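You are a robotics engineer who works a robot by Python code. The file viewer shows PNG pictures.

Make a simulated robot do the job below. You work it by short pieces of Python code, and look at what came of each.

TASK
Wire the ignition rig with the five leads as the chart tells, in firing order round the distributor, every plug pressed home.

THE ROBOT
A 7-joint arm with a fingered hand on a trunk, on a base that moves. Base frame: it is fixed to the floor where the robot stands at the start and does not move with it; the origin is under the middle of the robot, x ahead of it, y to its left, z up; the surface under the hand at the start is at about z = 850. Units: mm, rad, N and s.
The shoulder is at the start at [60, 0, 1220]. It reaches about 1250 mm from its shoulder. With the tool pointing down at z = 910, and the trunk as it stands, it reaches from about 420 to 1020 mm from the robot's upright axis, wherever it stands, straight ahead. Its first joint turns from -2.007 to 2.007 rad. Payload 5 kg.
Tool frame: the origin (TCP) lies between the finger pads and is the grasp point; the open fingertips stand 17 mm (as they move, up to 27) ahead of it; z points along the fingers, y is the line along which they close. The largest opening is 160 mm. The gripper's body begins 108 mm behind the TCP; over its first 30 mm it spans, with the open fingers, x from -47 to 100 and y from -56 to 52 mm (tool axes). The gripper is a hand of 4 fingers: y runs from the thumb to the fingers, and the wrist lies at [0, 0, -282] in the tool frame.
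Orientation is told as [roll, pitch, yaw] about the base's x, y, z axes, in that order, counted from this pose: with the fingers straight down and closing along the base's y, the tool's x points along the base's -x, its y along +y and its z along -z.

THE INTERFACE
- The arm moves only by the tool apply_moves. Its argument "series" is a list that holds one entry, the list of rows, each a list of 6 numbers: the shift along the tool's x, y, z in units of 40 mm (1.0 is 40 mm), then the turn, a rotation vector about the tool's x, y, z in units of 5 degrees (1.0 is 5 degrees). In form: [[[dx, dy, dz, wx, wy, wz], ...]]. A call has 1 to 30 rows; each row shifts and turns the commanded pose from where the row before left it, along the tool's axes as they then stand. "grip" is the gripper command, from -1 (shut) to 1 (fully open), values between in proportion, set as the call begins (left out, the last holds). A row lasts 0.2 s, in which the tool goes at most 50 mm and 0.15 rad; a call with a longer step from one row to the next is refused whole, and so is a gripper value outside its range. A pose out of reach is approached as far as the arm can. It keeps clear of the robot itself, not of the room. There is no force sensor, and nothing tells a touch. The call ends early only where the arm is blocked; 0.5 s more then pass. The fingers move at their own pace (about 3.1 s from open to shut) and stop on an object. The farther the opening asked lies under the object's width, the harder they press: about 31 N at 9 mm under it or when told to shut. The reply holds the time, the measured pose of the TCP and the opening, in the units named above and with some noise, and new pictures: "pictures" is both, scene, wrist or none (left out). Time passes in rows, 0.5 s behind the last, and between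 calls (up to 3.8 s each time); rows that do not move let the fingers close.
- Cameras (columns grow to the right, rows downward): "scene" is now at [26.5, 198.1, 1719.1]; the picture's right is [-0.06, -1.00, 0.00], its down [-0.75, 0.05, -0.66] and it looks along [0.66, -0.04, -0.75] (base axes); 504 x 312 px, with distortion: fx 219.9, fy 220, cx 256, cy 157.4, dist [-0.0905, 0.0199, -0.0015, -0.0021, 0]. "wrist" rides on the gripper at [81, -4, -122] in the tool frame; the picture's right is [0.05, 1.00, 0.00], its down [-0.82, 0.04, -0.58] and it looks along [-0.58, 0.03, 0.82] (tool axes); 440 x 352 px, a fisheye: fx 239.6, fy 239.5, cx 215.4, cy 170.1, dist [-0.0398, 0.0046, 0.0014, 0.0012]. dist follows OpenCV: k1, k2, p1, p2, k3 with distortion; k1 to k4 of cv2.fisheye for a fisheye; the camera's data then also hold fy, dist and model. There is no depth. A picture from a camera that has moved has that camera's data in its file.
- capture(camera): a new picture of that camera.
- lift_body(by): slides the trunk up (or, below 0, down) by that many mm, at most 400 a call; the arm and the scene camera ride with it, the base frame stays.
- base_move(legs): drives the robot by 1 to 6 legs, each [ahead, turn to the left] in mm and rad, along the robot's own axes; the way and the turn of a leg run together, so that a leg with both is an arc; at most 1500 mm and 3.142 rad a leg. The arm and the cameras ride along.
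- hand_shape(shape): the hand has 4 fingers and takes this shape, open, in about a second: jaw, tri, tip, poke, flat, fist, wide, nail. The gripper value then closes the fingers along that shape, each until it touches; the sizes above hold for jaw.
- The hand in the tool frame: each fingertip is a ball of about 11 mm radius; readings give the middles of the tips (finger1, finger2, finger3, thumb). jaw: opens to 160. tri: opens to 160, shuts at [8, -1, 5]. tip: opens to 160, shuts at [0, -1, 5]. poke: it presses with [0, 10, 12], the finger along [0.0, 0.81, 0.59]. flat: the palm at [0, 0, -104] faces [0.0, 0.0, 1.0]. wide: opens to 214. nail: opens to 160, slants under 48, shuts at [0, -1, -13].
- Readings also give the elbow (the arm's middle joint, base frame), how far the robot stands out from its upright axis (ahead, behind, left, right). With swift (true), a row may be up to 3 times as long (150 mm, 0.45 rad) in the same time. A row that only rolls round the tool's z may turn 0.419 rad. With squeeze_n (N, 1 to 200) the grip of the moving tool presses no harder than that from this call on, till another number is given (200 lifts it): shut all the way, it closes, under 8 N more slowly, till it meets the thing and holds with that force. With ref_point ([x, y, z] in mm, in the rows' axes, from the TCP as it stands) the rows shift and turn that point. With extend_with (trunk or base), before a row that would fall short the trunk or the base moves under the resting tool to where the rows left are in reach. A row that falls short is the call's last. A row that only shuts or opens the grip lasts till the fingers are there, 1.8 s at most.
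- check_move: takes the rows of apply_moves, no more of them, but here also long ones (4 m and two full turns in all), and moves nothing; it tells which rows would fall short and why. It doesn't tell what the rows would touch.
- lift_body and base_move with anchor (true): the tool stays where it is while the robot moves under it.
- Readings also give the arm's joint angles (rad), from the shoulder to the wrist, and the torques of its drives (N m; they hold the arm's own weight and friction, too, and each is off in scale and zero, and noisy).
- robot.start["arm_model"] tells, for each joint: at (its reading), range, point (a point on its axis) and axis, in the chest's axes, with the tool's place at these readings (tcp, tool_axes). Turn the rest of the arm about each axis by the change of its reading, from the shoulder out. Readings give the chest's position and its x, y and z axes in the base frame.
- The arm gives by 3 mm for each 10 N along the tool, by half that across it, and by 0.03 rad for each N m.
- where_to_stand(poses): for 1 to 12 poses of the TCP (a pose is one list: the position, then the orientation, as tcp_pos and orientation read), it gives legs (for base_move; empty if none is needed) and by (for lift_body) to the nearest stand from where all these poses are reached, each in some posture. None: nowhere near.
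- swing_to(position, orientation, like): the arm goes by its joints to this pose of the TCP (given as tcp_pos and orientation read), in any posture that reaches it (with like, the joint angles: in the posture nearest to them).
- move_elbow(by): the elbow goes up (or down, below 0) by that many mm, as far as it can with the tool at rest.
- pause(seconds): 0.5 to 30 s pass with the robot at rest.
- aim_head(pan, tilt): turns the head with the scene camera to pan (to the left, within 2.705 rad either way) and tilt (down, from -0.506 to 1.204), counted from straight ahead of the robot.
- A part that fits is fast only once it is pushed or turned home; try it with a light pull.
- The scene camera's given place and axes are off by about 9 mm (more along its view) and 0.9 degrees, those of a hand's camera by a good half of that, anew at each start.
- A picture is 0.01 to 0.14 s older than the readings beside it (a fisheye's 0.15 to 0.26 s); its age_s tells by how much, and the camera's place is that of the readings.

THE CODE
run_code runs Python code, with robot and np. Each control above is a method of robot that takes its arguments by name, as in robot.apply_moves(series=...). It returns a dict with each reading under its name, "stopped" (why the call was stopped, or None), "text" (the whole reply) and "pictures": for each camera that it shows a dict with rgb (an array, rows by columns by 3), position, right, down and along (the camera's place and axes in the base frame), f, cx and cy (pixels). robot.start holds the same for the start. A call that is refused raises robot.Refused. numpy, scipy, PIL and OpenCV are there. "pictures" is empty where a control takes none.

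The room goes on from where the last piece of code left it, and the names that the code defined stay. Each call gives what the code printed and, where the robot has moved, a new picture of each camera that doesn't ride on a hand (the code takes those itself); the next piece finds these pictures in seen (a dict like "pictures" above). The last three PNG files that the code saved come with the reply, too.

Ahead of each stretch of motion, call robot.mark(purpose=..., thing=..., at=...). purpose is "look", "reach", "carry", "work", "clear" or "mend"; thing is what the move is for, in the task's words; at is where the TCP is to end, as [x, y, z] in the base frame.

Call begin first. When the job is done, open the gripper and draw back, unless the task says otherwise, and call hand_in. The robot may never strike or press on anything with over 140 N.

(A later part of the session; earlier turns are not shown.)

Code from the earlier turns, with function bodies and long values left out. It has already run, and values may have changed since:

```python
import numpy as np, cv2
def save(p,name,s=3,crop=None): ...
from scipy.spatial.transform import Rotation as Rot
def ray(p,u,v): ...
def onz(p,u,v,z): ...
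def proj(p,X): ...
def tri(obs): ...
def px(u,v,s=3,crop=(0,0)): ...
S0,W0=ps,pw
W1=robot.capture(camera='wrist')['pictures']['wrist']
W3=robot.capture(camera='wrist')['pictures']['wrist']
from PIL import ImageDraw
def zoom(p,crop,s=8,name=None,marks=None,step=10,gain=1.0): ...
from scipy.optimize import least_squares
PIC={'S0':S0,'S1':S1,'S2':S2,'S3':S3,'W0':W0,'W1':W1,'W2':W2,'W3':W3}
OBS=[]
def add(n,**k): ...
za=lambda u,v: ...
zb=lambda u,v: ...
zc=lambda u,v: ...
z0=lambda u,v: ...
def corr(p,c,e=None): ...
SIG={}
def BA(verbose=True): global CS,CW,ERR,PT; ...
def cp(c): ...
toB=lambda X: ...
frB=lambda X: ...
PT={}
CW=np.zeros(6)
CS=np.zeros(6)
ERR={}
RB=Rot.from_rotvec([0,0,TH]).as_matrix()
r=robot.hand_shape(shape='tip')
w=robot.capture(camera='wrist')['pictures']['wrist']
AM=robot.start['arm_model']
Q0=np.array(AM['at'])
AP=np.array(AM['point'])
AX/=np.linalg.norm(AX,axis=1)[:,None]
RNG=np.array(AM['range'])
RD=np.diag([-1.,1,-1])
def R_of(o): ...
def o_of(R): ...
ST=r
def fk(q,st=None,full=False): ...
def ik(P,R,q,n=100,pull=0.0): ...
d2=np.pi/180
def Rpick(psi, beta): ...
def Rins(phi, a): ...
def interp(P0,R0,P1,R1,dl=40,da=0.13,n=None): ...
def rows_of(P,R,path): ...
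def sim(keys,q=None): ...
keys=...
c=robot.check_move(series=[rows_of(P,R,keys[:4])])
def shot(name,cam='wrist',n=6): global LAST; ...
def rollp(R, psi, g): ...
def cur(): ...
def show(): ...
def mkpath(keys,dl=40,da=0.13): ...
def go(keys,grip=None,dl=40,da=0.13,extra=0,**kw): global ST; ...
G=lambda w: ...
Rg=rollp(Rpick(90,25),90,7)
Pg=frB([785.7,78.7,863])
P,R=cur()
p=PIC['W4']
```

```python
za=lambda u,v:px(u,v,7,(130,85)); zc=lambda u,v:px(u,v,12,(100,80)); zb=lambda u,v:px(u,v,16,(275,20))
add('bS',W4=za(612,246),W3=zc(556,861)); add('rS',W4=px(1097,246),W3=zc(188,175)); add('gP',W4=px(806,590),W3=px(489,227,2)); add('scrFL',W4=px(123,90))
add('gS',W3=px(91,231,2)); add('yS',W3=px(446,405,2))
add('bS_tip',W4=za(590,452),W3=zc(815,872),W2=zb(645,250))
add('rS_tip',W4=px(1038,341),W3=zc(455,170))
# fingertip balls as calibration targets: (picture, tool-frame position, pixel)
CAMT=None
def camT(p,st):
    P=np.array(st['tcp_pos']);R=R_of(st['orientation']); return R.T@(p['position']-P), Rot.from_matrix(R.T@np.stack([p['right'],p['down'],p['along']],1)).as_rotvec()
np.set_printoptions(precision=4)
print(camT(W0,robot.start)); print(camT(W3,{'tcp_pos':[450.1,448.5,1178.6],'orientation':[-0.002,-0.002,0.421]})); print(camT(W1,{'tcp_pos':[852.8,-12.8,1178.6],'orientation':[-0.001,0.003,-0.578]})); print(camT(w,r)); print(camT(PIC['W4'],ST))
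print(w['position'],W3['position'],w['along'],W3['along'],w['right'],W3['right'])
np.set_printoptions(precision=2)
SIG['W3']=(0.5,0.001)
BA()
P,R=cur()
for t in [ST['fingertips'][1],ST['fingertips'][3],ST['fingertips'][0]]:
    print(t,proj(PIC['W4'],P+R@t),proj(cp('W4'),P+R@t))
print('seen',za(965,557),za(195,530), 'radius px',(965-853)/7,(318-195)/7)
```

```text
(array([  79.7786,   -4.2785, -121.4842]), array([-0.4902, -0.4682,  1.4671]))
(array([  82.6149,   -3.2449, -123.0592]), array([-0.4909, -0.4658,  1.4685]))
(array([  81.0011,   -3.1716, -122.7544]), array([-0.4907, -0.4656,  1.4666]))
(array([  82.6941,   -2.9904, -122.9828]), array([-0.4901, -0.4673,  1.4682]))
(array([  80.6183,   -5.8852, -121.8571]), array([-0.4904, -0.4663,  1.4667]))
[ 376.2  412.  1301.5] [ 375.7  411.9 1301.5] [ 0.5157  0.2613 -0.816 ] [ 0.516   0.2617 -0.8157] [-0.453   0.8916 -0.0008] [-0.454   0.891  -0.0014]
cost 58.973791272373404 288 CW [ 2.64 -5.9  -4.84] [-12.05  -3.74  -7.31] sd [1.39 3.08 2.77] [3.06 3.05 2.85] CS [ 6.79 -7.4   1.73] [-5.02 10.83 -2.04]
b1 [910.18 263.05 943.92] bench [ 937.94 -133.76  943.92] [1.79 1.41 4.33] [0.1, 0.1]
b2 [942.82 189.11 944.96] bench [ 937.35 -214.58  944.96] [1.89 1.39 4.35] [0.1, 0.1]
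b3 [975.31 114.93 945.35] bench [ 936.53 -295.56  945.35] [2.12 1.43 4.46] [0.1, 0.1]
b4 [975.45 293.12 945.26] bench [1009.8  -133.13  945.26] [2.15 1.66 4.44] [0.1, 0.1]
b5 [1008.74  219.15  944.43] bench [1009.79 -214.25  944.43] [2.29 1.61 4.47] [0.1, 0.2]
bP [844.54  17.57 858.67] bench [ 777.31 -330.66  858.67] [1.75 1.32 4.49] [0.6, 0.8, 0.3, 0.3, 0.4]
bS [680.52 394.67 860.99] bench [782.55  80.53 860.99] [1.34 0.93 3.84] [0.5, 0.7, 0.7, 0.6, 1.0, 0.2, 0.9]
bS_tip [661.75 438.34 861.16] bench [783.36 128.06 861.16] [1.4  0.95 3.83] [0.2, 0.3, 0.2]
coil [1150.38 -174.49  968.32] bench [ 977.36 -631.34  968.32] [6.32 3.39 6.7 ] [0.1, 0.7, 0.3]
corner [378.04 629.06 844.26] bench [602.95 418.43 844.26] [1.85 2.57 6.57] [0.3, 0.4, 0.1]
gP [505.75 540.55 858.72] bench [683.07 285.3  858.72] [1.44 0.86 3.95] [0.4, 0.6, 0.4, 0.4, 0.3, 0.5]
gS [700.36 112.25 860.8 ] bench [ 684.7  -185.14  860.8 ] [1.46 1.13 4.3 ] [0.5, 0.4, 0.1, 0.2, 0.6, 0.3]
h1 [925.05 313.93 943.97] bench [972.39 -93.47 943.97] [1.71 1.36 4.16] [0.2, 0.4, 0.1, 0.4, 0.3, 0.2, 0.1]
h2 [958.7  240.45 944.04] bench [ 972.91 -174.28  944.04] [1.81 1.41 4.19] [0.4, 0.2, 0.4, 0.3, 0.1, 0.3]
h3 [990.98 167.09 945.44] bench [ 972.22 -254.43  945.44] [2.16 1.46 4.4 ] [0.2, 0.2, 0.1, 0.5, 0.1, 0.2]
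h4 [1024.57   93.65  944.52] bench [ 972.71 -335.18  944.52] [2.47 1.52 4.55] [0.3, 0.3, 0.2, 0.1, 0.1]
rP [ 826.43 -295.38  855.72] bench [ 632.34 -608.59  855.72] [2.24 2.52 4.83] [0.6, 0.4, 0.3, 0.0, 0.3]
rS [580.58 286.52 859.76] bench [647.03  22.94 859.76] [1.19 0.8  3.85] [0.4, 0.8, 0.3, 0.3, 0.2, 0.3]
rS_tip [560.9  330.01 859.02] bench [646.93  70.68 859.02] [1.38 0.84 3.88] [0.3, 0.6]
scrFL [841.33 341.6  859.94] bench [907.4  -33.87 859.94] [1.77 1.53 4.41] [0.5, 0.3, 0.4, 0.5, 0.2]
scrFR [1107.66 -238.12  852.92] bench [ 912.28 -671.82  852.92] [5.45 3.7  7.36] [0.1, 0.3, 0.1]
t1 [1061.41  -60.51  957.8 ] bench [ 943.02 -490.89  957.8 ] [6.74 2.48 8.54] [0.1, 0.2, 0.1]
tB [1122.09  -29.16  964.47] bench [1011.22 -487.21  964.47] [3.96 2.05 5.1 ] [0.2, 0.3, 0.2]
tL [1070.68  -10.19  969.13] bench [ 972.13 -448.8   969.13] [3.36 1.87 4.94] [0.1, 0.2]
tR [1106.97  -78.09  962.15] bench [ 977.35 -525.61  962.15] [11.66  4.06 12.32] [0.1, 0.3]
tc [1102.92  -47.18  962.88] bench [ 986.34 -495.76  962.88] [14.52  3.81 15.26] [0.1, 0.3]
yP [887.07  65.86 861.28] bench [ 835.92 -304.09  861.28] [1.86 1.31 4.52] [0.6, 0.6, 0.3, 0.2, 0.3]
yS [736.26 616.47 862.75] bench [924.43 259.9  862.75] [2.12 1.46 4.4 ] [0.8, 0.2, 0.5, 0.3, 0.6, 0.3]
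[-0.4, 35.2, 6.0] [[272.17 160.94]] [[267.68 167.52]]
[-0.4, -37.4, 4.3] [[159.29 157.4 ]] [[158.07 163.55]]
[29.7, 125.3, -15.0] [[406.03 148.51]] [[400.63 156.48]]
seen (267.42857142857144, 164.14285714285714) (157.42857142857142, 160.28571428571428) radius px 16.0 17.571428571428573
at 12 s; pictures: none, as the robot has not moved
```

```python
from scipy.ndimage import map_coordinates, gaussian_filter
def shot(name,cam='wrist',n=8):
    P=[robot.capture(camera=cam)['pictures'][cam] for _ in range(n)]; p=dict(P[-1])
    p['rgb']=np.mean([x['rgb'].astype(float) for x in P[1:]],0).round().astype(np.uint8)
    if cam=='wrist':
        T,R=cur(); p['pos_given']=p['position']; p['position']=(p['position']+T+R@CT)/2
    p['st']={k:ST[k] for k in ['tcp_pos','orientation','fingertips','joint angles','grip_width','chest position','chest axes']}
    PIC[name]=p; SIG[name]=(0.7,0.001); return p
CT=np.array([81.,-4.1,-122.2]); CR=Rot.from_rotvec([-0.4905,-0.4666,1.4676]).as_matrix()
def tcam(p=None):
    # the wrist camera in the tool frame, calibrated
    q=dict(W0); q['position']=CT; q['right'],q['down'],q['along']=CR.T; return corr(q,CW)
def toolpose(name):
    # tool pose that belongs to a picture (after adjustment)
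    q=corr(PIC[name],np.zeros(6),ERR.get(name)); R=np.stack([q['right'],q['down'],q['along']],1)@CR.T
    return q['position']-R@CT,R
def edgepts(p,c,r,a0,a1,w=3,sign=1,n=24,ch=None):
    g=p['rgb'].astype(float); g=g.mean(2) if ch is None else g@np.array(ch); g=gaussian_filter(g,0.5); out=[]
    for a in np.linspace(a0,a1,n)*d2:
        t=np.arange(r-w,r+w,0.1); d=np.array([np.cos(a),np.sin(a)])
        v=map_coordinates(g,[c[1]+t*d[1],c[0]+t*d[0]],order=3); k=np.argmax(sign*np.gradient(v)); out.append(np.array(c)+t[k]*d)
    return np.array(out)
def ball(p,c,r,a0,a1,sign=1):
    E=edgepts(p,c,r,a0,a1,sign=sign); D=np.array([ray(p,*e)[1] for e in E])
    f=lambda x:np.arccos(D@ray(p,x[0],x[1])[1])*240-x[2]
    s=least_squares(f,[c[0],c[1],r],loss='soft_l1',f_scale=.3); return s.x,np.abs(s.fun).mean()
p=shot('W4')
print(ball(p,(267.4,164.1),16,130,290),ball(p,(157.4,160.3),17.6,-90,45))
print(ball(w,(338,168),13,180,330),ball(w,(83,158),16,-110,20))
print(ball(W1,(351,130),13,170,320),ball(W1,(84,157),16,-120,20))
print(ST['fingertips'],r['fingertips'])
```

```text
(array([267.32, 164.55,  15.98]), np.float64(0.17869693815637255)) (array([155.81, 161.92,  19.29]), np.float64(0.1178482242165065))
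(array([338.67, 169.5 ,  14.45]), np.float64(0.0813143971719233)) (array([ 82.99, 159.74,  17.83]), np.float64(0.17020637459458454))
(array([351.66, 132.75,  15.25]), np.float64(0.11743658367943526)) (array([ 83.5 , 159.38,  17.75]), np.float64(0.18458935182284378))
[[29.7, 125.3, -15.0], [-0.4, 35.2, 6.0], [-29.7, 124.7, -15.8], [-0.4, -37.4, 4.3]] [[29.8, 123.0, -12.8], [0.3, 89.3, 5.9], [-29.2, 123.2, -12.9], [0.1, -92.9, 4.4]]
at 12 s; pictures: none, as the robot has not moved
```

```python
TIPOBS=[([-0.1,35.2,6.0],267.32,164.55),([-0.1,-37.4,4.3],155.81,161.92),([0.1,89.6,6.2],338.67,169.5),([0.1,-92.5,4.4],83.2,159.6),([29.7,89.7,6.2],351.66,132.75)]
def BA(show=None,only=None):
    global PT,CW,CS,ERR
    O=[o for o in OBS if only is None or only(o)]
    cnt={}
    for o in O: cnt[o[0]]=cnt.get(o[0],0)+1
    O=[o for o in O if cnt[o[0]]>1]
    names=sorted({o[0] for o in O}); pics=sorted({o[1] for o in O})
    X0=np.array([PT[n] if n in PT else tri([(cp(o[1]),o[2],o[3]) for o in O if o[0]==n])[0] for n in names])
    by={c:np.array([(names.index(o[0]),o[2],o[3]) for o in O if o[1]==c]) for c in pics}
    q0=dict(W0); q0['position']=CT; q0['right'],q0['down'],q0['along']=CR.T
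    TX=np.array([t[0] for t in TIPOBS]); TU=np.array([t[1:] for t in TIPOBS])
    def f(x):
        cw,cs=x[:6],x[6:12]; E=x[12:12+6*len(pics)].reshape(-1,6); X=x[12+6*len(pics):].reshape(-1,3); res=[]
        for i,c in enumerate(pics):
            q=corr(PIC[c],cs if c[0]=='S' else cw,E[i]); a=by[c]
            res.append(((proj(q,X[a[:,0].astype(int)])-a[:,1:])/0.4).ravel())
            s=SIG.get(c,(0.7,0.001)); res.append(E[i]/np.array([s[0]]*3+[s[1]]*3))
        res.append(((proj(corr(q0,cw),TX)-TU)/0.7).ravel())
        res.append(cw/np.array([3,3,4,.007,.007,.007])); res.append(cs/np.array([5,5,8,.012,.012,.012]))
        return np.concatenate(res)
    x0=np.concatenate([CW,CS,np.concatenate([ERR.get(c,np.zeros(6)) for c in pics]),X0.ravel()])
    s=least_squares(f,x0,loss='soft_l1',f_scale=2,x_scale='jac',max_nfev=25); x=s.x
    CW,CS=x[:6],x[6:12]; ERR.update(dict(zip(pics,x[12:12+6*len(pics)].reshape(-1,6)))); X=x[12+6*len(pics):].reshape(-1,3)
    PT.update(dict(zip(names,X)))
    cov=np.linalg.inv(s.jac.T@s.jac); sd=np.sqrt(np.diag(cov))
    print('cost',round(s.cost,1),len(s.fun),'CW',CW[:3],CW[3:]*1000,'sd',sd[:3],sd[3:6]*1000,'tipres',(proj(tcam(),TX)-TU).ravel())
    for i,n in enumerate(names):
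        if show is None or n in show:
            e=[round(float(np.linalg.norm(proj(cp(o[1]),X[i])[0]-o[2:])),1) for o in O if o[0]==n]
            print(n,'bench',toB(X[i]),sd[12+6*len(pics)+3*i:][:3],e)
for c in ['S0','S1','S2','S3','W0','W1','W2','W3']: SIG[c]=(1.0,0.0015)
BA()
```

```text
cost 70.0 298 CW [ 1.35 -4.56 -1.96] [-8.59 -2.57 -4.81] sd [0.57 0.45 0.56] [2.36 2.69 1.98] tipres [ 0.22  1.24  0.3   0.13 -0.81 -0.22  0.28 -0.76 -0.94  0.51]
b1 bench [ 937.13 -133.92  943.08] [1.68 1.3  2.2 ] [0.1, 0.1]
b2 bench [ 936.68 -214.56  943.43] [1.83 1.23 2.23] [0.1, 0.1]
b3 bench [ 935.98 -295.51  943.14] [2.08 1.24 2.41] [0.1, 0.1]
b4 bench [1008.81 -133.38  944.31] [2.07 1.55 2.37] [0.2, 0.2]
b5 bench [1009.01 -214.31  942.8 ] [2.24 1.44 2.43] [0.2, 0.3]
bP bench [ 776.72 -329.9   857.22] [1.68 1.22 2.53] [0.6, 0.9, 0.4, 0.4, 0.4]
bS bench [782.58  80.31 861.24] [0.77 1.05 1.06] [0.5, 0.6, 0.6, 0.6, 0.9, 0.2, 0.9]
bS_tip bench [783.45 127.57 861.26] [0.83 1.09 1.13] [0.2, 0.3, 0.2]
coil bench [ 975.   -629.55  966.66] [6.38 3.13 5.53] [0.1, 0.7, 0.3]
corner bench [604.41 417.29 844.4 ] [1.4  2.57 5.31] [0.3, 0.4, 0.1]
gP bench [684.02 284.24 858.45] [0.92 1.04 1.35] [0.4, 0.5, 0.3, 0.4, 0.5, 0.6]
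gS bench [ 684.84 -184.57  859.97] [1.26 1.1  2.21] [0.6, 0.4, 0.1, 0.2, 0.6, 0.4]
h1 bench [971.67 -93.76 943.  ] [1.53 1.26 1.74] [0.2, 0.5, 0.1, 0.4, 0.4, 0.1, 0.1]
h2 bench [ 972.23 -174.37  942.6 ] [1.7  1.25 1.84] [0.4, 0.3, 0.4, 0.3, 0.1, 0.3]
h3 bench [ 971.56 -254.4   943.62] [2.11 1.27 2.28] [0.2, 0.2, 0.1, 0.5, 0.1, 0.3]
h4 bench [ 972.19 -335.15  942.06] [2.43 1.29 2.52] [0.3, 0.2, 0.3, 0.1, 0.1]
rP bench [ 631.86 -606.71  853.72] [2.22 2.28 2.85] [0.5, 0.4, 0.4, 0.1, 0.3]
rS bench [647.53  23.38 860.2 ] [0.85 0.86 0.96] [0.5, 0.7, 0.1, 0.4, 0.3, 0.4]
rS_tip bench [647.71  70.79 859.48] [1.06 0.92 1.09] [0.3, 0.5]
scrFL bench [905.72 -33.79 861.51] [1.5  1.63 2.51] [0.9, 0.4, 0.4, 0.4, 0.4]
scrFR bench [ 910.5  -669.74  851.14] [5.43 3.45 6.26] [0.1, 0.3, 0.1]
t1 bench [ 940.67 -489.48  957.24] [6.8  2.25 7.67] [0.1, 0.2, 0.1]
tB bench [1011.05 -487.71  960.73] [3.88 1.76 3.34] [0.2, 0.4, 0.2]
tL bench [ 972.01 -449.35  965.46] [3.28 1.61 3.1 ] [0.1, 0.2]
tR bench [ 974.25 -523.6   962.07] [11.68  3.87 11.76] [0.1, 0.3]
tc bench [ 982.93 -493.8   963.26] [14.51  3.6  14.8 ] [0.1, 0.2]
yP bench [ 835.25 -303.48  859.78] [1.77 1.18 2.59] [0.5, 0.6, 0.3, 0.1, 0.2]
yS bench [924.32 258.61 862.77] [1.65 1.61 2.41] [0.8, 0.2, 0.5, 0.3, 0.8, 0.4]
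at 12 s; pictures: none, as the robot has not moved
```

```python
PINCH=np.array([0,-1.,5.2])
def tcp_for(Xb,R,loc=None): return frB(Xb)-R@(PINCH if loc is None else loc)
Rg=rollp(Rpick(89,20),89,5); Pg=tcp_for([782.5,77.3,863.3],Rg)
go([(Pg+[0,0,15],Rg,25),(Pg,Rg,8)],grip=G(40))
p=shot('W5'); zoom(p,(130,100,300,230),6,'a.png',gain=1.6,marks=proj(cp('W5'),[PT['bS'],PT['bS_tip']]))
```

```text
t 13.1 stop None tcpB [784.43  75.   872.1 ] grip 40.1 q [0.173, 0.956, 0.681, 1.876, -0.443, 0.45, -2.457] tips [[29.4, 124.0, -15.0], [-0.2, 29.3, 5.8], [-29.8, 124.5, -15.0], [0.9, -32.0, 4.6]] tq [-0.56, -29.11, 6.19, -5.18, 0.14, 0.8, -0.03]
at 13 s; pictures: scene, a.png
```

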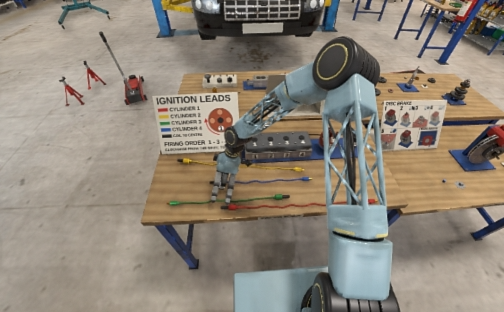

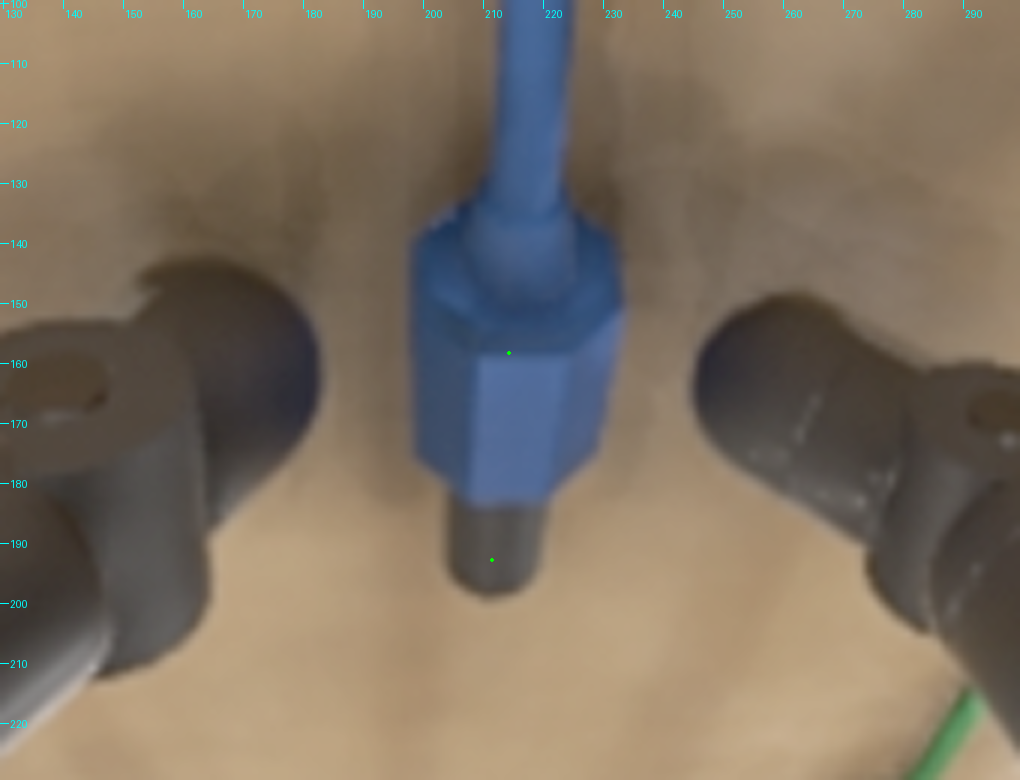

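```python
save(PIC['W5'],'w.png',3)
P,R=cur(); print(toB(Pg),Rot.from_matrix(Rg.T@R).as_rotvec()/d2, toB(toolpose('W5')[0]))
for t in ST['fingertips']: print(toB(P+R@t))
za=lambda u,v:px(u,v,6,(130,100)); z4=lambda u,v:px(u,v,7,(130,85))
for a,b in [((481,354),(588,235)),((569,355),(660,237)),((471,503),(575,375)),((546,503),(643,374))]:
    X,e=tri([(cp('W5'),*za(*a)),(cp('W4'),*z4(*b))]); print(toB(X),e,toB(onz(cp('W5'),*za(*a),872)))
s=shot('S5','scene'); zoom(s,(195,170,265,220),14,'s.png')
```

```text
[781.9   75.53 868.25] [ 0.57  0.31 -0.43] [783.65  75.35 872.76]
[660.65  43.98 885.63]
[754.84  77.56 868.93]
[662.43  99.69 905.57]
[815.99  75.27 865.07]
[786.67  67.2  870.82] [0.5, 0.5] [786.31  66.13 872.  ]
[777.83  68.36 870.44] [0.5, 0.5] [777.58  66.63 872.  ]
[787.52  92.53 872.87] [0.5, 0.5] [787.02  94.4  872.  ]
[779.03  90.69 874.4 ] [0.3, 0.3] [778.37  94.9  872.  ]
at 13 s; pictures: w.png, s.png
```

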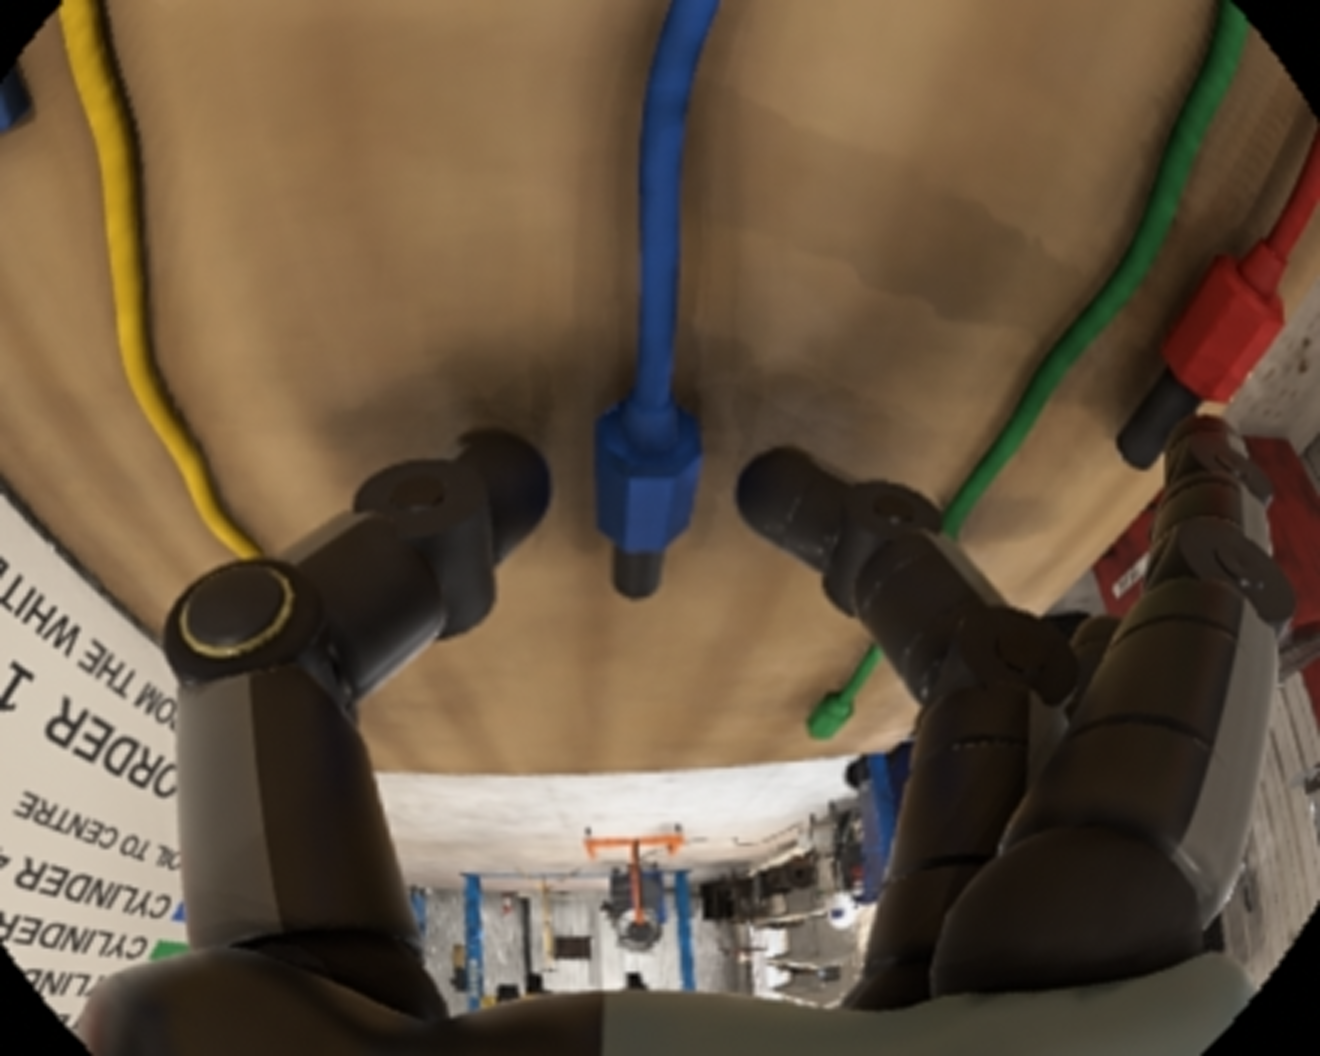

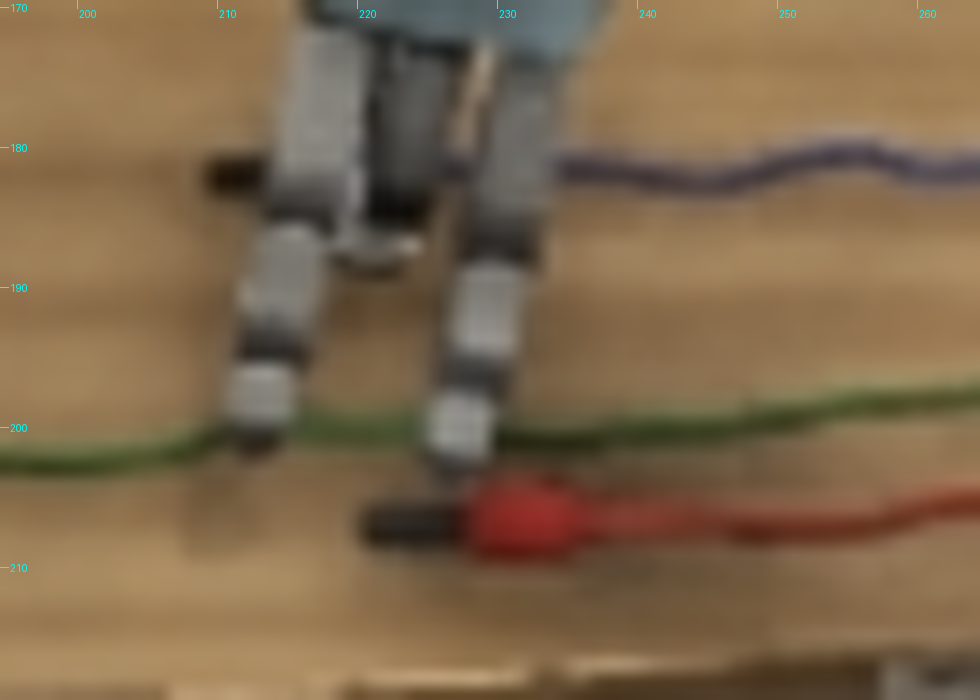

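```python
CMD=(Pg.copy(),Rg.copy())
def go(keys,grip=None,dl=40,da=0.13,extra=0,frm='meas',**kw):
    global ST,CMD
    P,R=cur() if frm=='meas' else CMD
    path=[];a,b=P,R
    for k in keys:
        path+=interp(a,b,k[0],k[1],k[2] if len(k)>2 else dl,da); a,b=k[0],k[1]
    rows=rows_of(P,R,path)+[[0.]*6]*extra
    CMD=(a,b)
    if grip is not None: kw['grip']=grip
    for i in range(0,len(rows),30):
        ST=robot.apply_moves(series=[rows[i:i+30]],**kw)
        if ST['stopped']: print(ST['text']); break
    show(); P,R=cur(); print('   off aim',toB(P-a),Rot.from_matrix(b.T@R).as_rotvec()/d2)
def tips():
    P,R=cur(); print('tipsB',[toB(P+R@t).round(1).tolist() for t in ST['fingertips']])
Rg=rollp(Rpick(89,17),89,2); Pg=tcp_for([781.5,77.5,863.3],Rg)
go([(Pg,Rg)],grip=G(30),frm='cmd'); tips()
P,R=cur()
if (P+R@PINCH)[2]<866.5:
    go([],grip=-1,extra=1,frm='cmd'); tips()
p=shot('W6'); zoom(p,(130,100,300,230),6,'a.png',gain=1.6)
```

```text
t 13.8 stop None tcpB [782.85  75.39 869.4 ] grip 31.0 q [0.096, 0.909, 0.607, 1.902, -0.478, 0.401, -2.395] tips [[29.8, 122.9, -13.1], [0.4, 19.4, 2.8], [-30.0, 123.5, -13.2], [-0.7, -24.7, 2.3]] tq [0.51, -31.87, 7.78, -8.23, 0.14, 0.18, -0.23]
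   off aim [ 2.2  -0.61  1.1 ] [ 0.19  0.27 -0.23]
tipsB [[659.7, 44.9, 877.1], [763.4, 76.1, 867.2], [660.4, 102.1, 894.5], [807.5, 76.4, 866.6]]
t 14.8 stop None tcpB [782.57  76.72 870.1 ] grip 23.2 q [0.096, 0.909, 0.607, 1.901, -0.476, 0.405, -2.393] tips [[30.3, 109.7, -3.3], [0.3, 15.3, 4.5], [-30.1, 108.3, -2.5], [-0.2, -21.7, 3.2]] tq [-0.02, -32.76, 7.4, -7.07, 0.14, 0.34, -0.09]
   off aim [1.92 0.73 1.8 ] [ 0.2   0.43 -0.  ]
tipsB [[672.2, 48.8, 868.1], [767.2, 78.0, 866.2], [675.2, 106.8, 884.5], [804.2, 77.4, 866.4]]
at 15 s; pictures: scene, a.png
```

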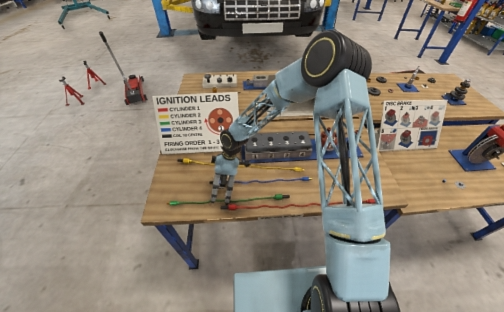

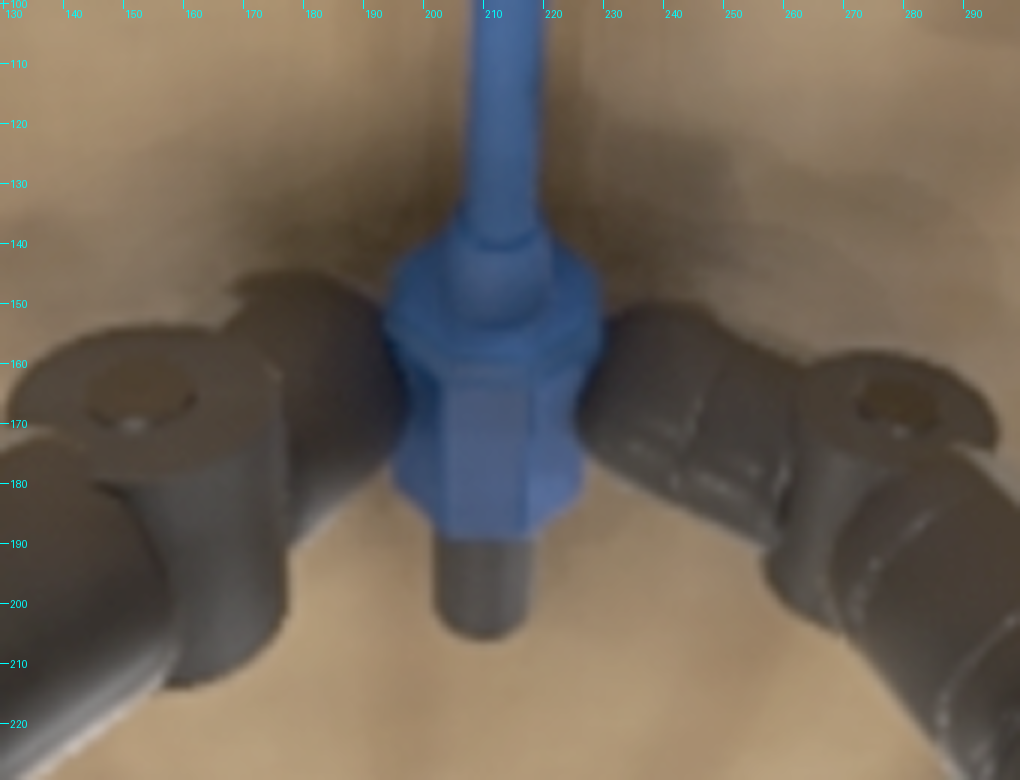

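```python
from scipy.spatial import ConvexHull
from matplotlib.path import Path as MPath
```

```text
Traceback (most recent call last):
  File "code17", line 3, in <module>
    from matplotlib.path import Path as MPath
ModuleNotFoundError: No module named 'matplotlib'
at 15 s; pictures: none, as the robot has not moved
```

```python
from scipy.spatial import ConvexHull
DIM={'S':dict(A=10.7,L=28.,rs=6.,Ls=33.,rb=5.3,Lb=10.),'P':dict(A=8.,L=26.,rs=2.8,Ls=14.,rb=5.,Lb=10.)}
def ring(r,z,n,ph=0): a=ph+np.arange(n)*2*np.pi/n; return np.stack([r*np.cos(a),r*np.sin(a),np.full(n,z)],1)
def parts(D):
    ro=D['A']/np.cos(np.pi/8); h=D['L']/2
    return dict(body=np.vstack([ring(ro,-h,8,np.pi/8),ring(ro,h,8,np.pi/8)]),shaft=np.vstack([ring(D['rs'],h,24),ring(D['rs'],h+D['Ls'],24)]),boot=np.vstack([ring(D['rb'],-h,16),ring(D['rb'],-h-D['Lb'],16),ring(3.5,-h-D['Lb']-15,16)]))
def inpoly(poly,pts,m=0):
    c=poly.astype(np.float32).reshape(-1,1,2); return np.array([cv2.pointPolygonTest(c,(float(a),float(b)),True)>-m for a,b in pts])
def samples(q,C,F,D,occ):
    PP=parts(D); H={};U={}
    for k,V in PP.items(): U[k]=proj(q,C+V@F.T); H[k]=ConvexHull(U[k]).vertices
    out=[]
    for k in ['body','shaft']:
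        h=H[k]; cen=U[k][h].mean(0)
        for i,j in zip(h,np.roll(h,-1)):
            e=U[k][j]-U[k][i]; l=np.linalg.norm(e)
            if l<1e-3: continue
            n=np.array([e[1],-e[0]])/l; n*=np.sign(n@(U[k][i]-cen)); m=max(1,int(round(l/1.5)))
            for t in (np.arange(m)+.5)/m:
                u=U[k][i]+t*e
                if k=='shaft' and inpoly(U['body'][H['body']],[u],1.2)[0]: continue
                if k=='body' and inpoly(U['boot'][H['boot']],[u],1.5)[0]: continue
                if any(np.linalg.norm(u-o[:2])<o[2] for o in occ): continue
                out.append((k,i,j,t,n,u))
    return out
def fitplug(q,C,F,D,occ=(),sig=(3,3,3,.15,.15,.2),free=(),ws=(5,3,2,1.5,1.5),extra=None):
    # q camera (any frame), C,F initial centre and axes (e1 top flat, e2, e3 toward tip) in the same frame
    g=np.stack([gaussian_filter(np.sqrt(q['rgb'][:,:,c].astype(float)),0.6) for c in range(3)])
    x=np.zeros(6+len(free)); 
    def st(x):
        DD=dict(D)
        for k,v in zip(free,x[6:]): DD[k]=D[k]+v
        return C+F@x[:3],F@Rot.from_rotvec(x[3:6]).as_matrix(),DD
    for w in ws:
        c,f,DD=st(x); S=samples(q,c,f,DD,occ); T=[];Wt=[]
        for k,i,j,t,n,u in S:
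            s=np.arange(-w,w+.01,.1); v=np.stack([map_coordinates(g[ch],[u[1]+s*n[1],u[0]+s*n[0]],order=1) for ch in range(3)])
            v=gaussian_filter(v,(0,4),mode='nearest'); gr=np.linalg.norm(np.gradient(v,axis=1),axis=0)*10; m=np.argmax(gr*(1-.3*(s/w)**2)); T.append(u+s[m]*n); Wt.append(min(1,gr[m]/0.8))
        T=np.array(T);N=np.array([s[4] for s in S]);Wt=np.array(Wt)
        def res(x):
            c,f,DD=st(x); PP=parts(DD); V=np.array([PP[k][i]*(1-t)+PP[k][j]*t for k,i,j,t,_,_ in S])
            r_=[((proj(q,c+V@f.T)-T)*N).sum(1)*Wt/0.5,x[:6]/np.array(sig),x[6:]/3]
            if extra: r_.append(extra(c,f))
            return np.concatenate(r_)
        s=least_squares(res,x,loss='cauchy',f_scale=1.5); x=s.x
    c,f,DD=st(x); return c,f,DD,T,float(np.median(np.abs(s.fun[:len(T)]))*.5)
def overlay(q,c,f,D,crop,s=6,name='a.png',T=None,gain=1.6,circles=()):
    im=zoom(q,crop,s,gain=gain,marks=T); d=ImageDraw.Draw(im); PP=parts(D); tr=lambda U:[tuple((u-np.array(crop[:2])+.5)*s-.5) for u in U]
    for k,n in [('body',8),('shaft',24)]:
        U=proj(q,c+PP[k]@f.T); h=ConvexHull(U).vertices; d.line(tr(U[np.r_[h,h[0]]]),fill=(255,0,255))
    U=proj(q,c+PP['shaft'][24:]@f.T); d.line(tr(U[np.r_[:24,0]]),fill=(255,255,0))
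    for X,r_ in circles:
        U=proj(q,X+ring(r_,0,32)); d.line(tr(U[np.r_[:32,0]]),fill=(0,255,255))
    im.save(name)
def Flying(psi):
    e3=frB([np.cos(psi*d2),np.sin(psi*d2),0]); e1=np.array([0,0,1.]); return np.stack([e1,np.cross(e3,e1),e3],1)
for nme in ['W4','W5']:
    q=cp(nme); c,f,DD,T,e=fitplug(q,PT['bS'],Flying(89),DIM['S'],sig=(.3,2,2,.1,.005,.1),free=('A','L','rs','Ls'),ws=(3,2,1.5,1.5))
    print(toB(c),toB(f[:,2]),toB(f[:,0]),DD,e); overlay(q,c,f,DD,(175,90,255,210),7,nme+'.png',T)
```

```text
[783.05  79.66 861.22] [ 0.01  1.   -0.  ] [-0.01  0.    1.  ] {'A': np.float64(10.627114171955277), 'L': np.float64(28.221818121316048), 'rs': np.float64(6.600277693945596), 'Ls': np.float64(32.2271348157398), 'rb': 5.3, 'Lb': 10.0} 0.09201039318715293
[782.49  80.56 861.24] [ 0.02  1.   -0.  ] [-0.03  0.    1.  ] {'A': np.float64(10.781623396651721), 'L': np.float64(27.704518038229224), 'rs': np.float64(6.524157831630249), 'Ls': np.float64(32.11841498001594), 'rb': 5.3, 'Lb': 10.0} 0.10542478324602678
at 15 s; pictures: W4.png, W5.png
```

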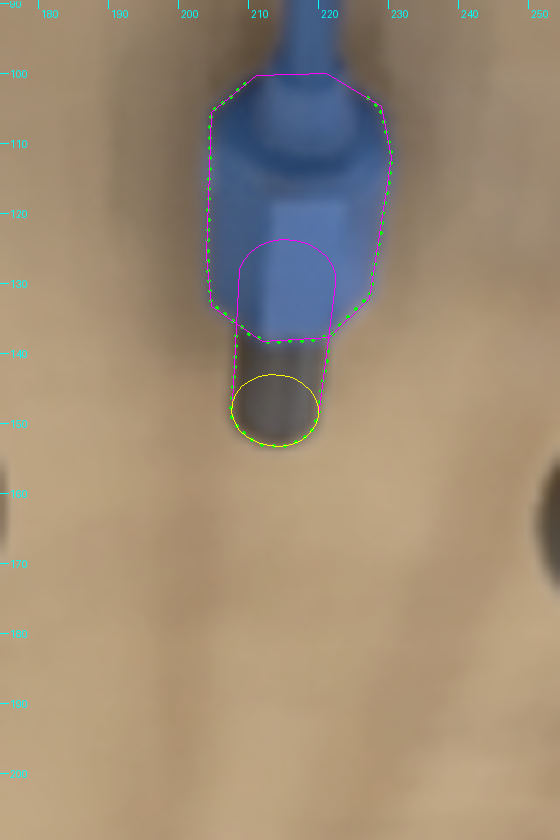

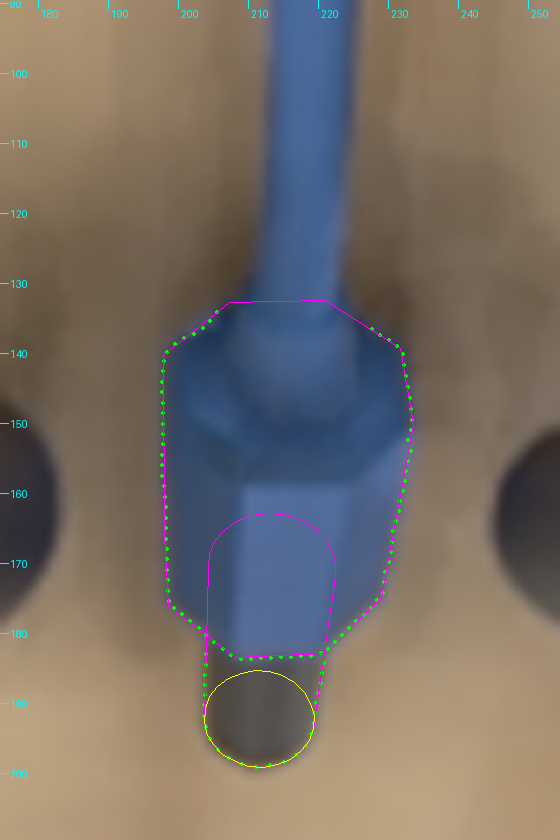

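```python
DIM['S']=dict(A=10.7,L=28.,rs=6.55,Ls=32.2,rb=5.3,Lb=10.)
def Ftool(a):
    e3=np.array([-np.sin(a*d2),0,np.cos(a*d2)]); e1=np.array([-np.cos(a*d2),0,-np.sin(a*d2)])*1.0
    return np.stack([e1,np.cross(e3,e1),e3],1)
def inhand(name,kind,a=None,init=None,out='a.png',circles=(),sig=(3,3,3,.15,.15,.2),ws=(5,3,2,1.5,1.5),crop=(150,110,280,250)):
    global IH
    q=tcam(); q['rgb']=PIC[name]['rgb']; D=DIM[kind]
    if init is None: F=Ftool(a); C=PINCH+F[:,2]*3-F[:,0]*3.5
    else: C,F=init
    h=D['A']-1.7; occ=[]
    for y,r_ in [(-1.5+h+10.7,10.7),(-1.5-h-12.7,12.7)]:
        u=proj(q,[0,y,4.5])[0]; occ.append(np.array([u[0],u[1],r_*1.58+2.5]))
    c,f,DD,T,e=fitplug(q,C,F,D,occ,sig=sig,ws=ws); IH=(c,f)
    tip=c+f[:,2]*(D['L']/2+D['Ls']); P,R=toolpose(name)
    print('in hand: centre',c,'a',round(np.degrees(np.arctan2(-f[0,2],f[2,2])),1),'side',round(np.degrees(np.arcsin(f[1,2])),1),'pinch in plug',f.T@(PINCH-c),'tip',tip,'res',round(e,2),'| tipB',toB(P+R@tip),'axisB',toB(R@f[:,2]))
    overlay(cp(name),P+R@c,R@f,D,crop,6,out,T,circles=circles); return c,f,tip
inhand('W6','S',73,out='a.png')
robot.mark(purpose='carry',thing='blue lead, spark plug end to cylinder 4',at=[float(v) for v in frB([972,-335,965])])
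P,R=CMD
go([(P+[0,0,30],R,15),(frB([810,-20,990]),Rins(-85,20),35)],frm='cmd')
p=shot('W7'); inhand('W7','S',init=IH,out='b.png'); save(p,'w.png',2)
```

```text
in hand: centre [-2.29 -1.56  8.17] a 72.9 side 0.2 pinch in plug [ 2.15 -0.61 -3.06] tip [-46.44  -1.36  21.78] res 0.1 | tipB [784.84 127.03 862.87] axisB [ 0.01  1.   -0.01]
t 16.9 stop None tcpB [812.15 -19.07 990.1 ] grip 22.3 q [-0.211, 0.702, 0.36, 1.78, -0.681, 0.974, -2.255] tips [[30.1, 96.8, 3.9], [-0.2, 17.5, 5.0], [-30.5, 98.9, 2.9], [-0.2, -21.7, 3.2]] tq [-0.88, -34.93, 3.27, -11.62, -0.56, 0.79, -0.1]
   off aim [2.15 0.93 0.1 ] [-0.23  0.11 -0.16]
in hand: centre [-2.71 -1.47  8.82] a 73.6 side 0.3 pinch in plug [ 2.71 -0.43 -3.62] tip [-47.02  -1.21  21.89] res 0.1 | tipB [809.68  17.87 954.01] axisB [-0.08  0.8  -0.6 ]
at 17 s; pictures: scene, a.png, b.png, w.png
```

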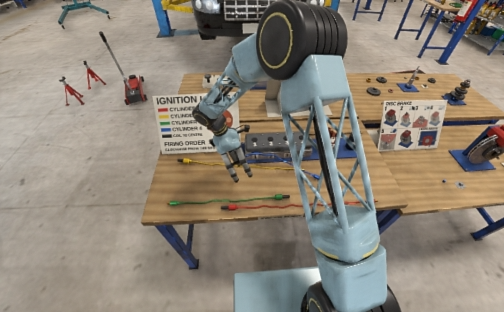

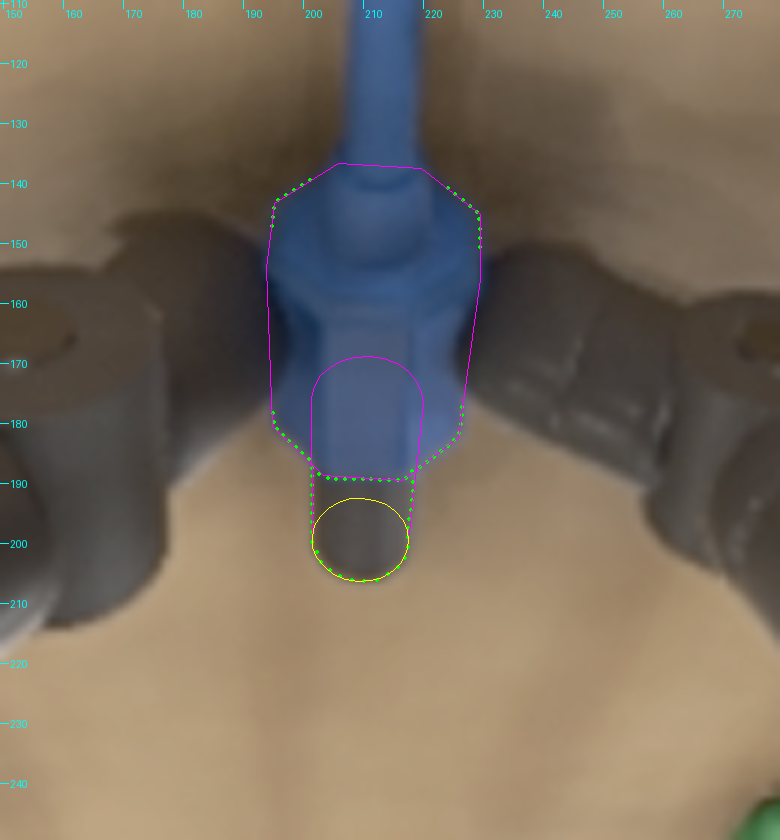

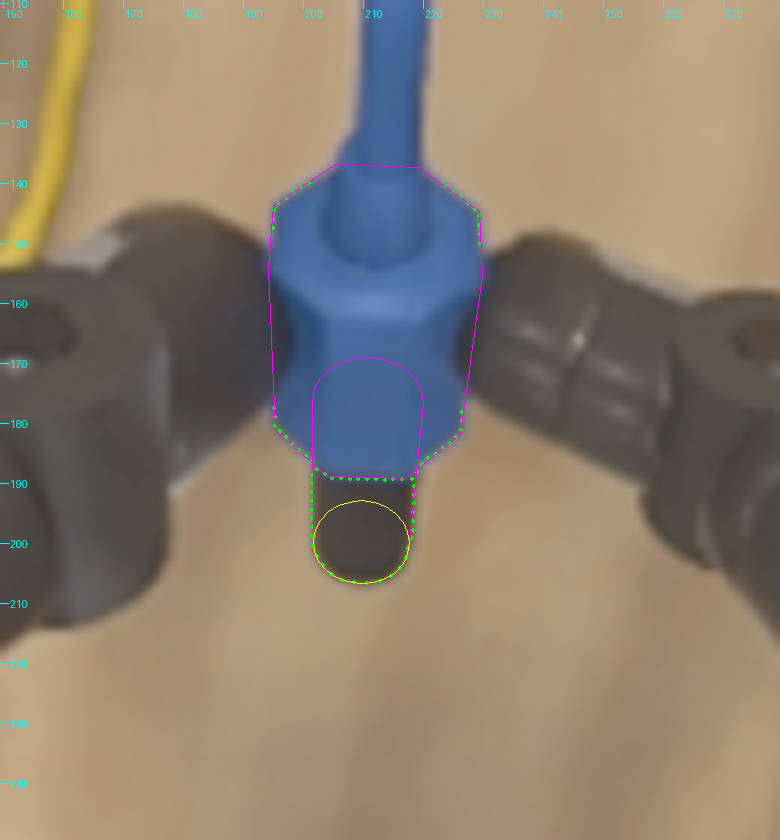

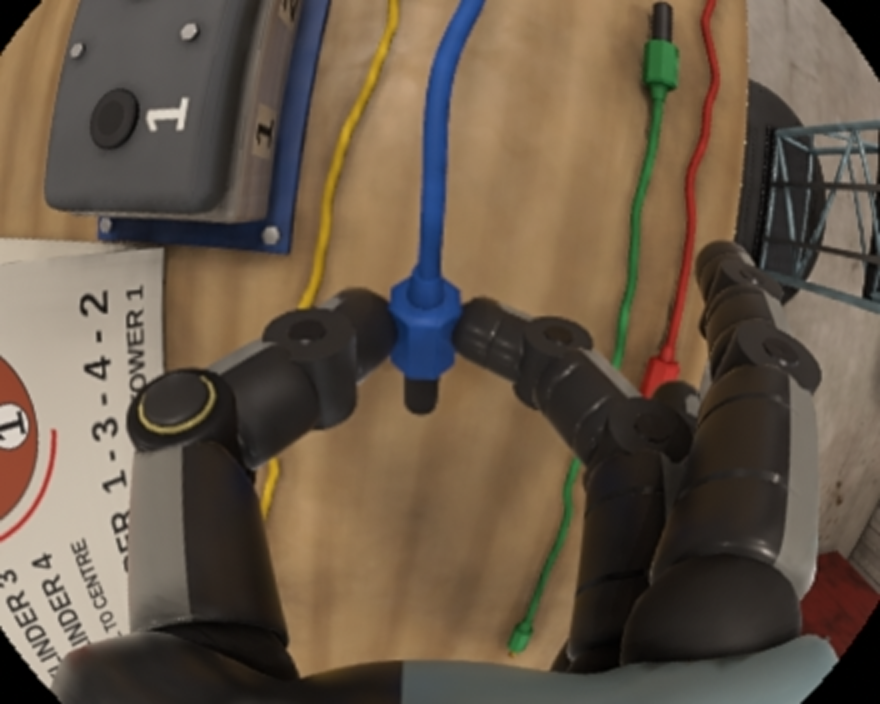

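```python
def hold_pose(Xb,phi,kind,ih=None):
    # tool pose that puts the held plug upright with its tip at Xb (bench), the hand pointing to heading phi
    c,f=ih or IH; D=DIM[kind]; tip=c+f[:,2]*(D['L']/2+D['Ls']); a=np.degrees(np.arctan2(-f[0,2],f[2,2]))
    R=Rins(phi,a); v=R@f[:,2]; ax=np.cross(v,[0,0,-1.]); R=Rot.from_rotvec(ax).as_matrix()@R
    return frB(Xb)-R@tip,R
Ph,Rh=hold_pose([972,-335,970],-42,'S')
mid=(frB([900,-200,1035]),Rins(-62,52))
print(robot.check_move(series=[rows_of(*cur(),[mid,(Ph,Rh)])])['text'])
go([mid,(Ph,Rh,25)],dl=35)
p=shot('W8'); inhand('W8','S',init=IH,out='b.png',circles=[(PT['h4'],12.5)]); save(p,'w.png',3); tips()
s=shot('S8','scene'); zoom(s,(220,100,380,220),7,'s.png')
```

```text
every row is in reach
fingertips at the last pose, as now bent (base frame): [[997.0, -2.0, 1051.0], [1014.0, 76.0, 1023.0], [979.0, 2.0, 994.0], [1024.0, 114.0, 1023.0]]
t 20.1 stop None tcpB [ 963.9  -330.95 1025.3 ] grip 22.2 q [-0.291, 0.819, -0.175, 2.049, -2.159, 1.023, -1.731] tips [[30.1, 96.8, 3.9], [-0.2, 17.5, 5.0], [-30.5, 98.9, 2.9], [-0.6, -21.4, 1.7]] tq [-0.73, -34.74, -2.37, -8.18, -0.49, 2.57, -0.18]
   off aim [-1.38  0.01  4.02] [ 0.08  0.46 -0.12]
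in hand: centre [-2.27 -1.36  8.42] a 73.3 side -0.2 pinch in plug [ 2.41 -0.48 -3.1 ] tip [-46.52  -1.53  21.69] res 0.14 | tipB [ 971.16 -334.37  973.86] axisB [ 0.01 -0.   -1.  ]
tipsB [[908.2, -411.1, 1052.8], [955.8, -347.1, 1023.7], [893.8, -400.7, 994.8], [979.3, -316.0, 1024.3]]
at 20 s; pictures: scene, b.png, w.png, s.png
```

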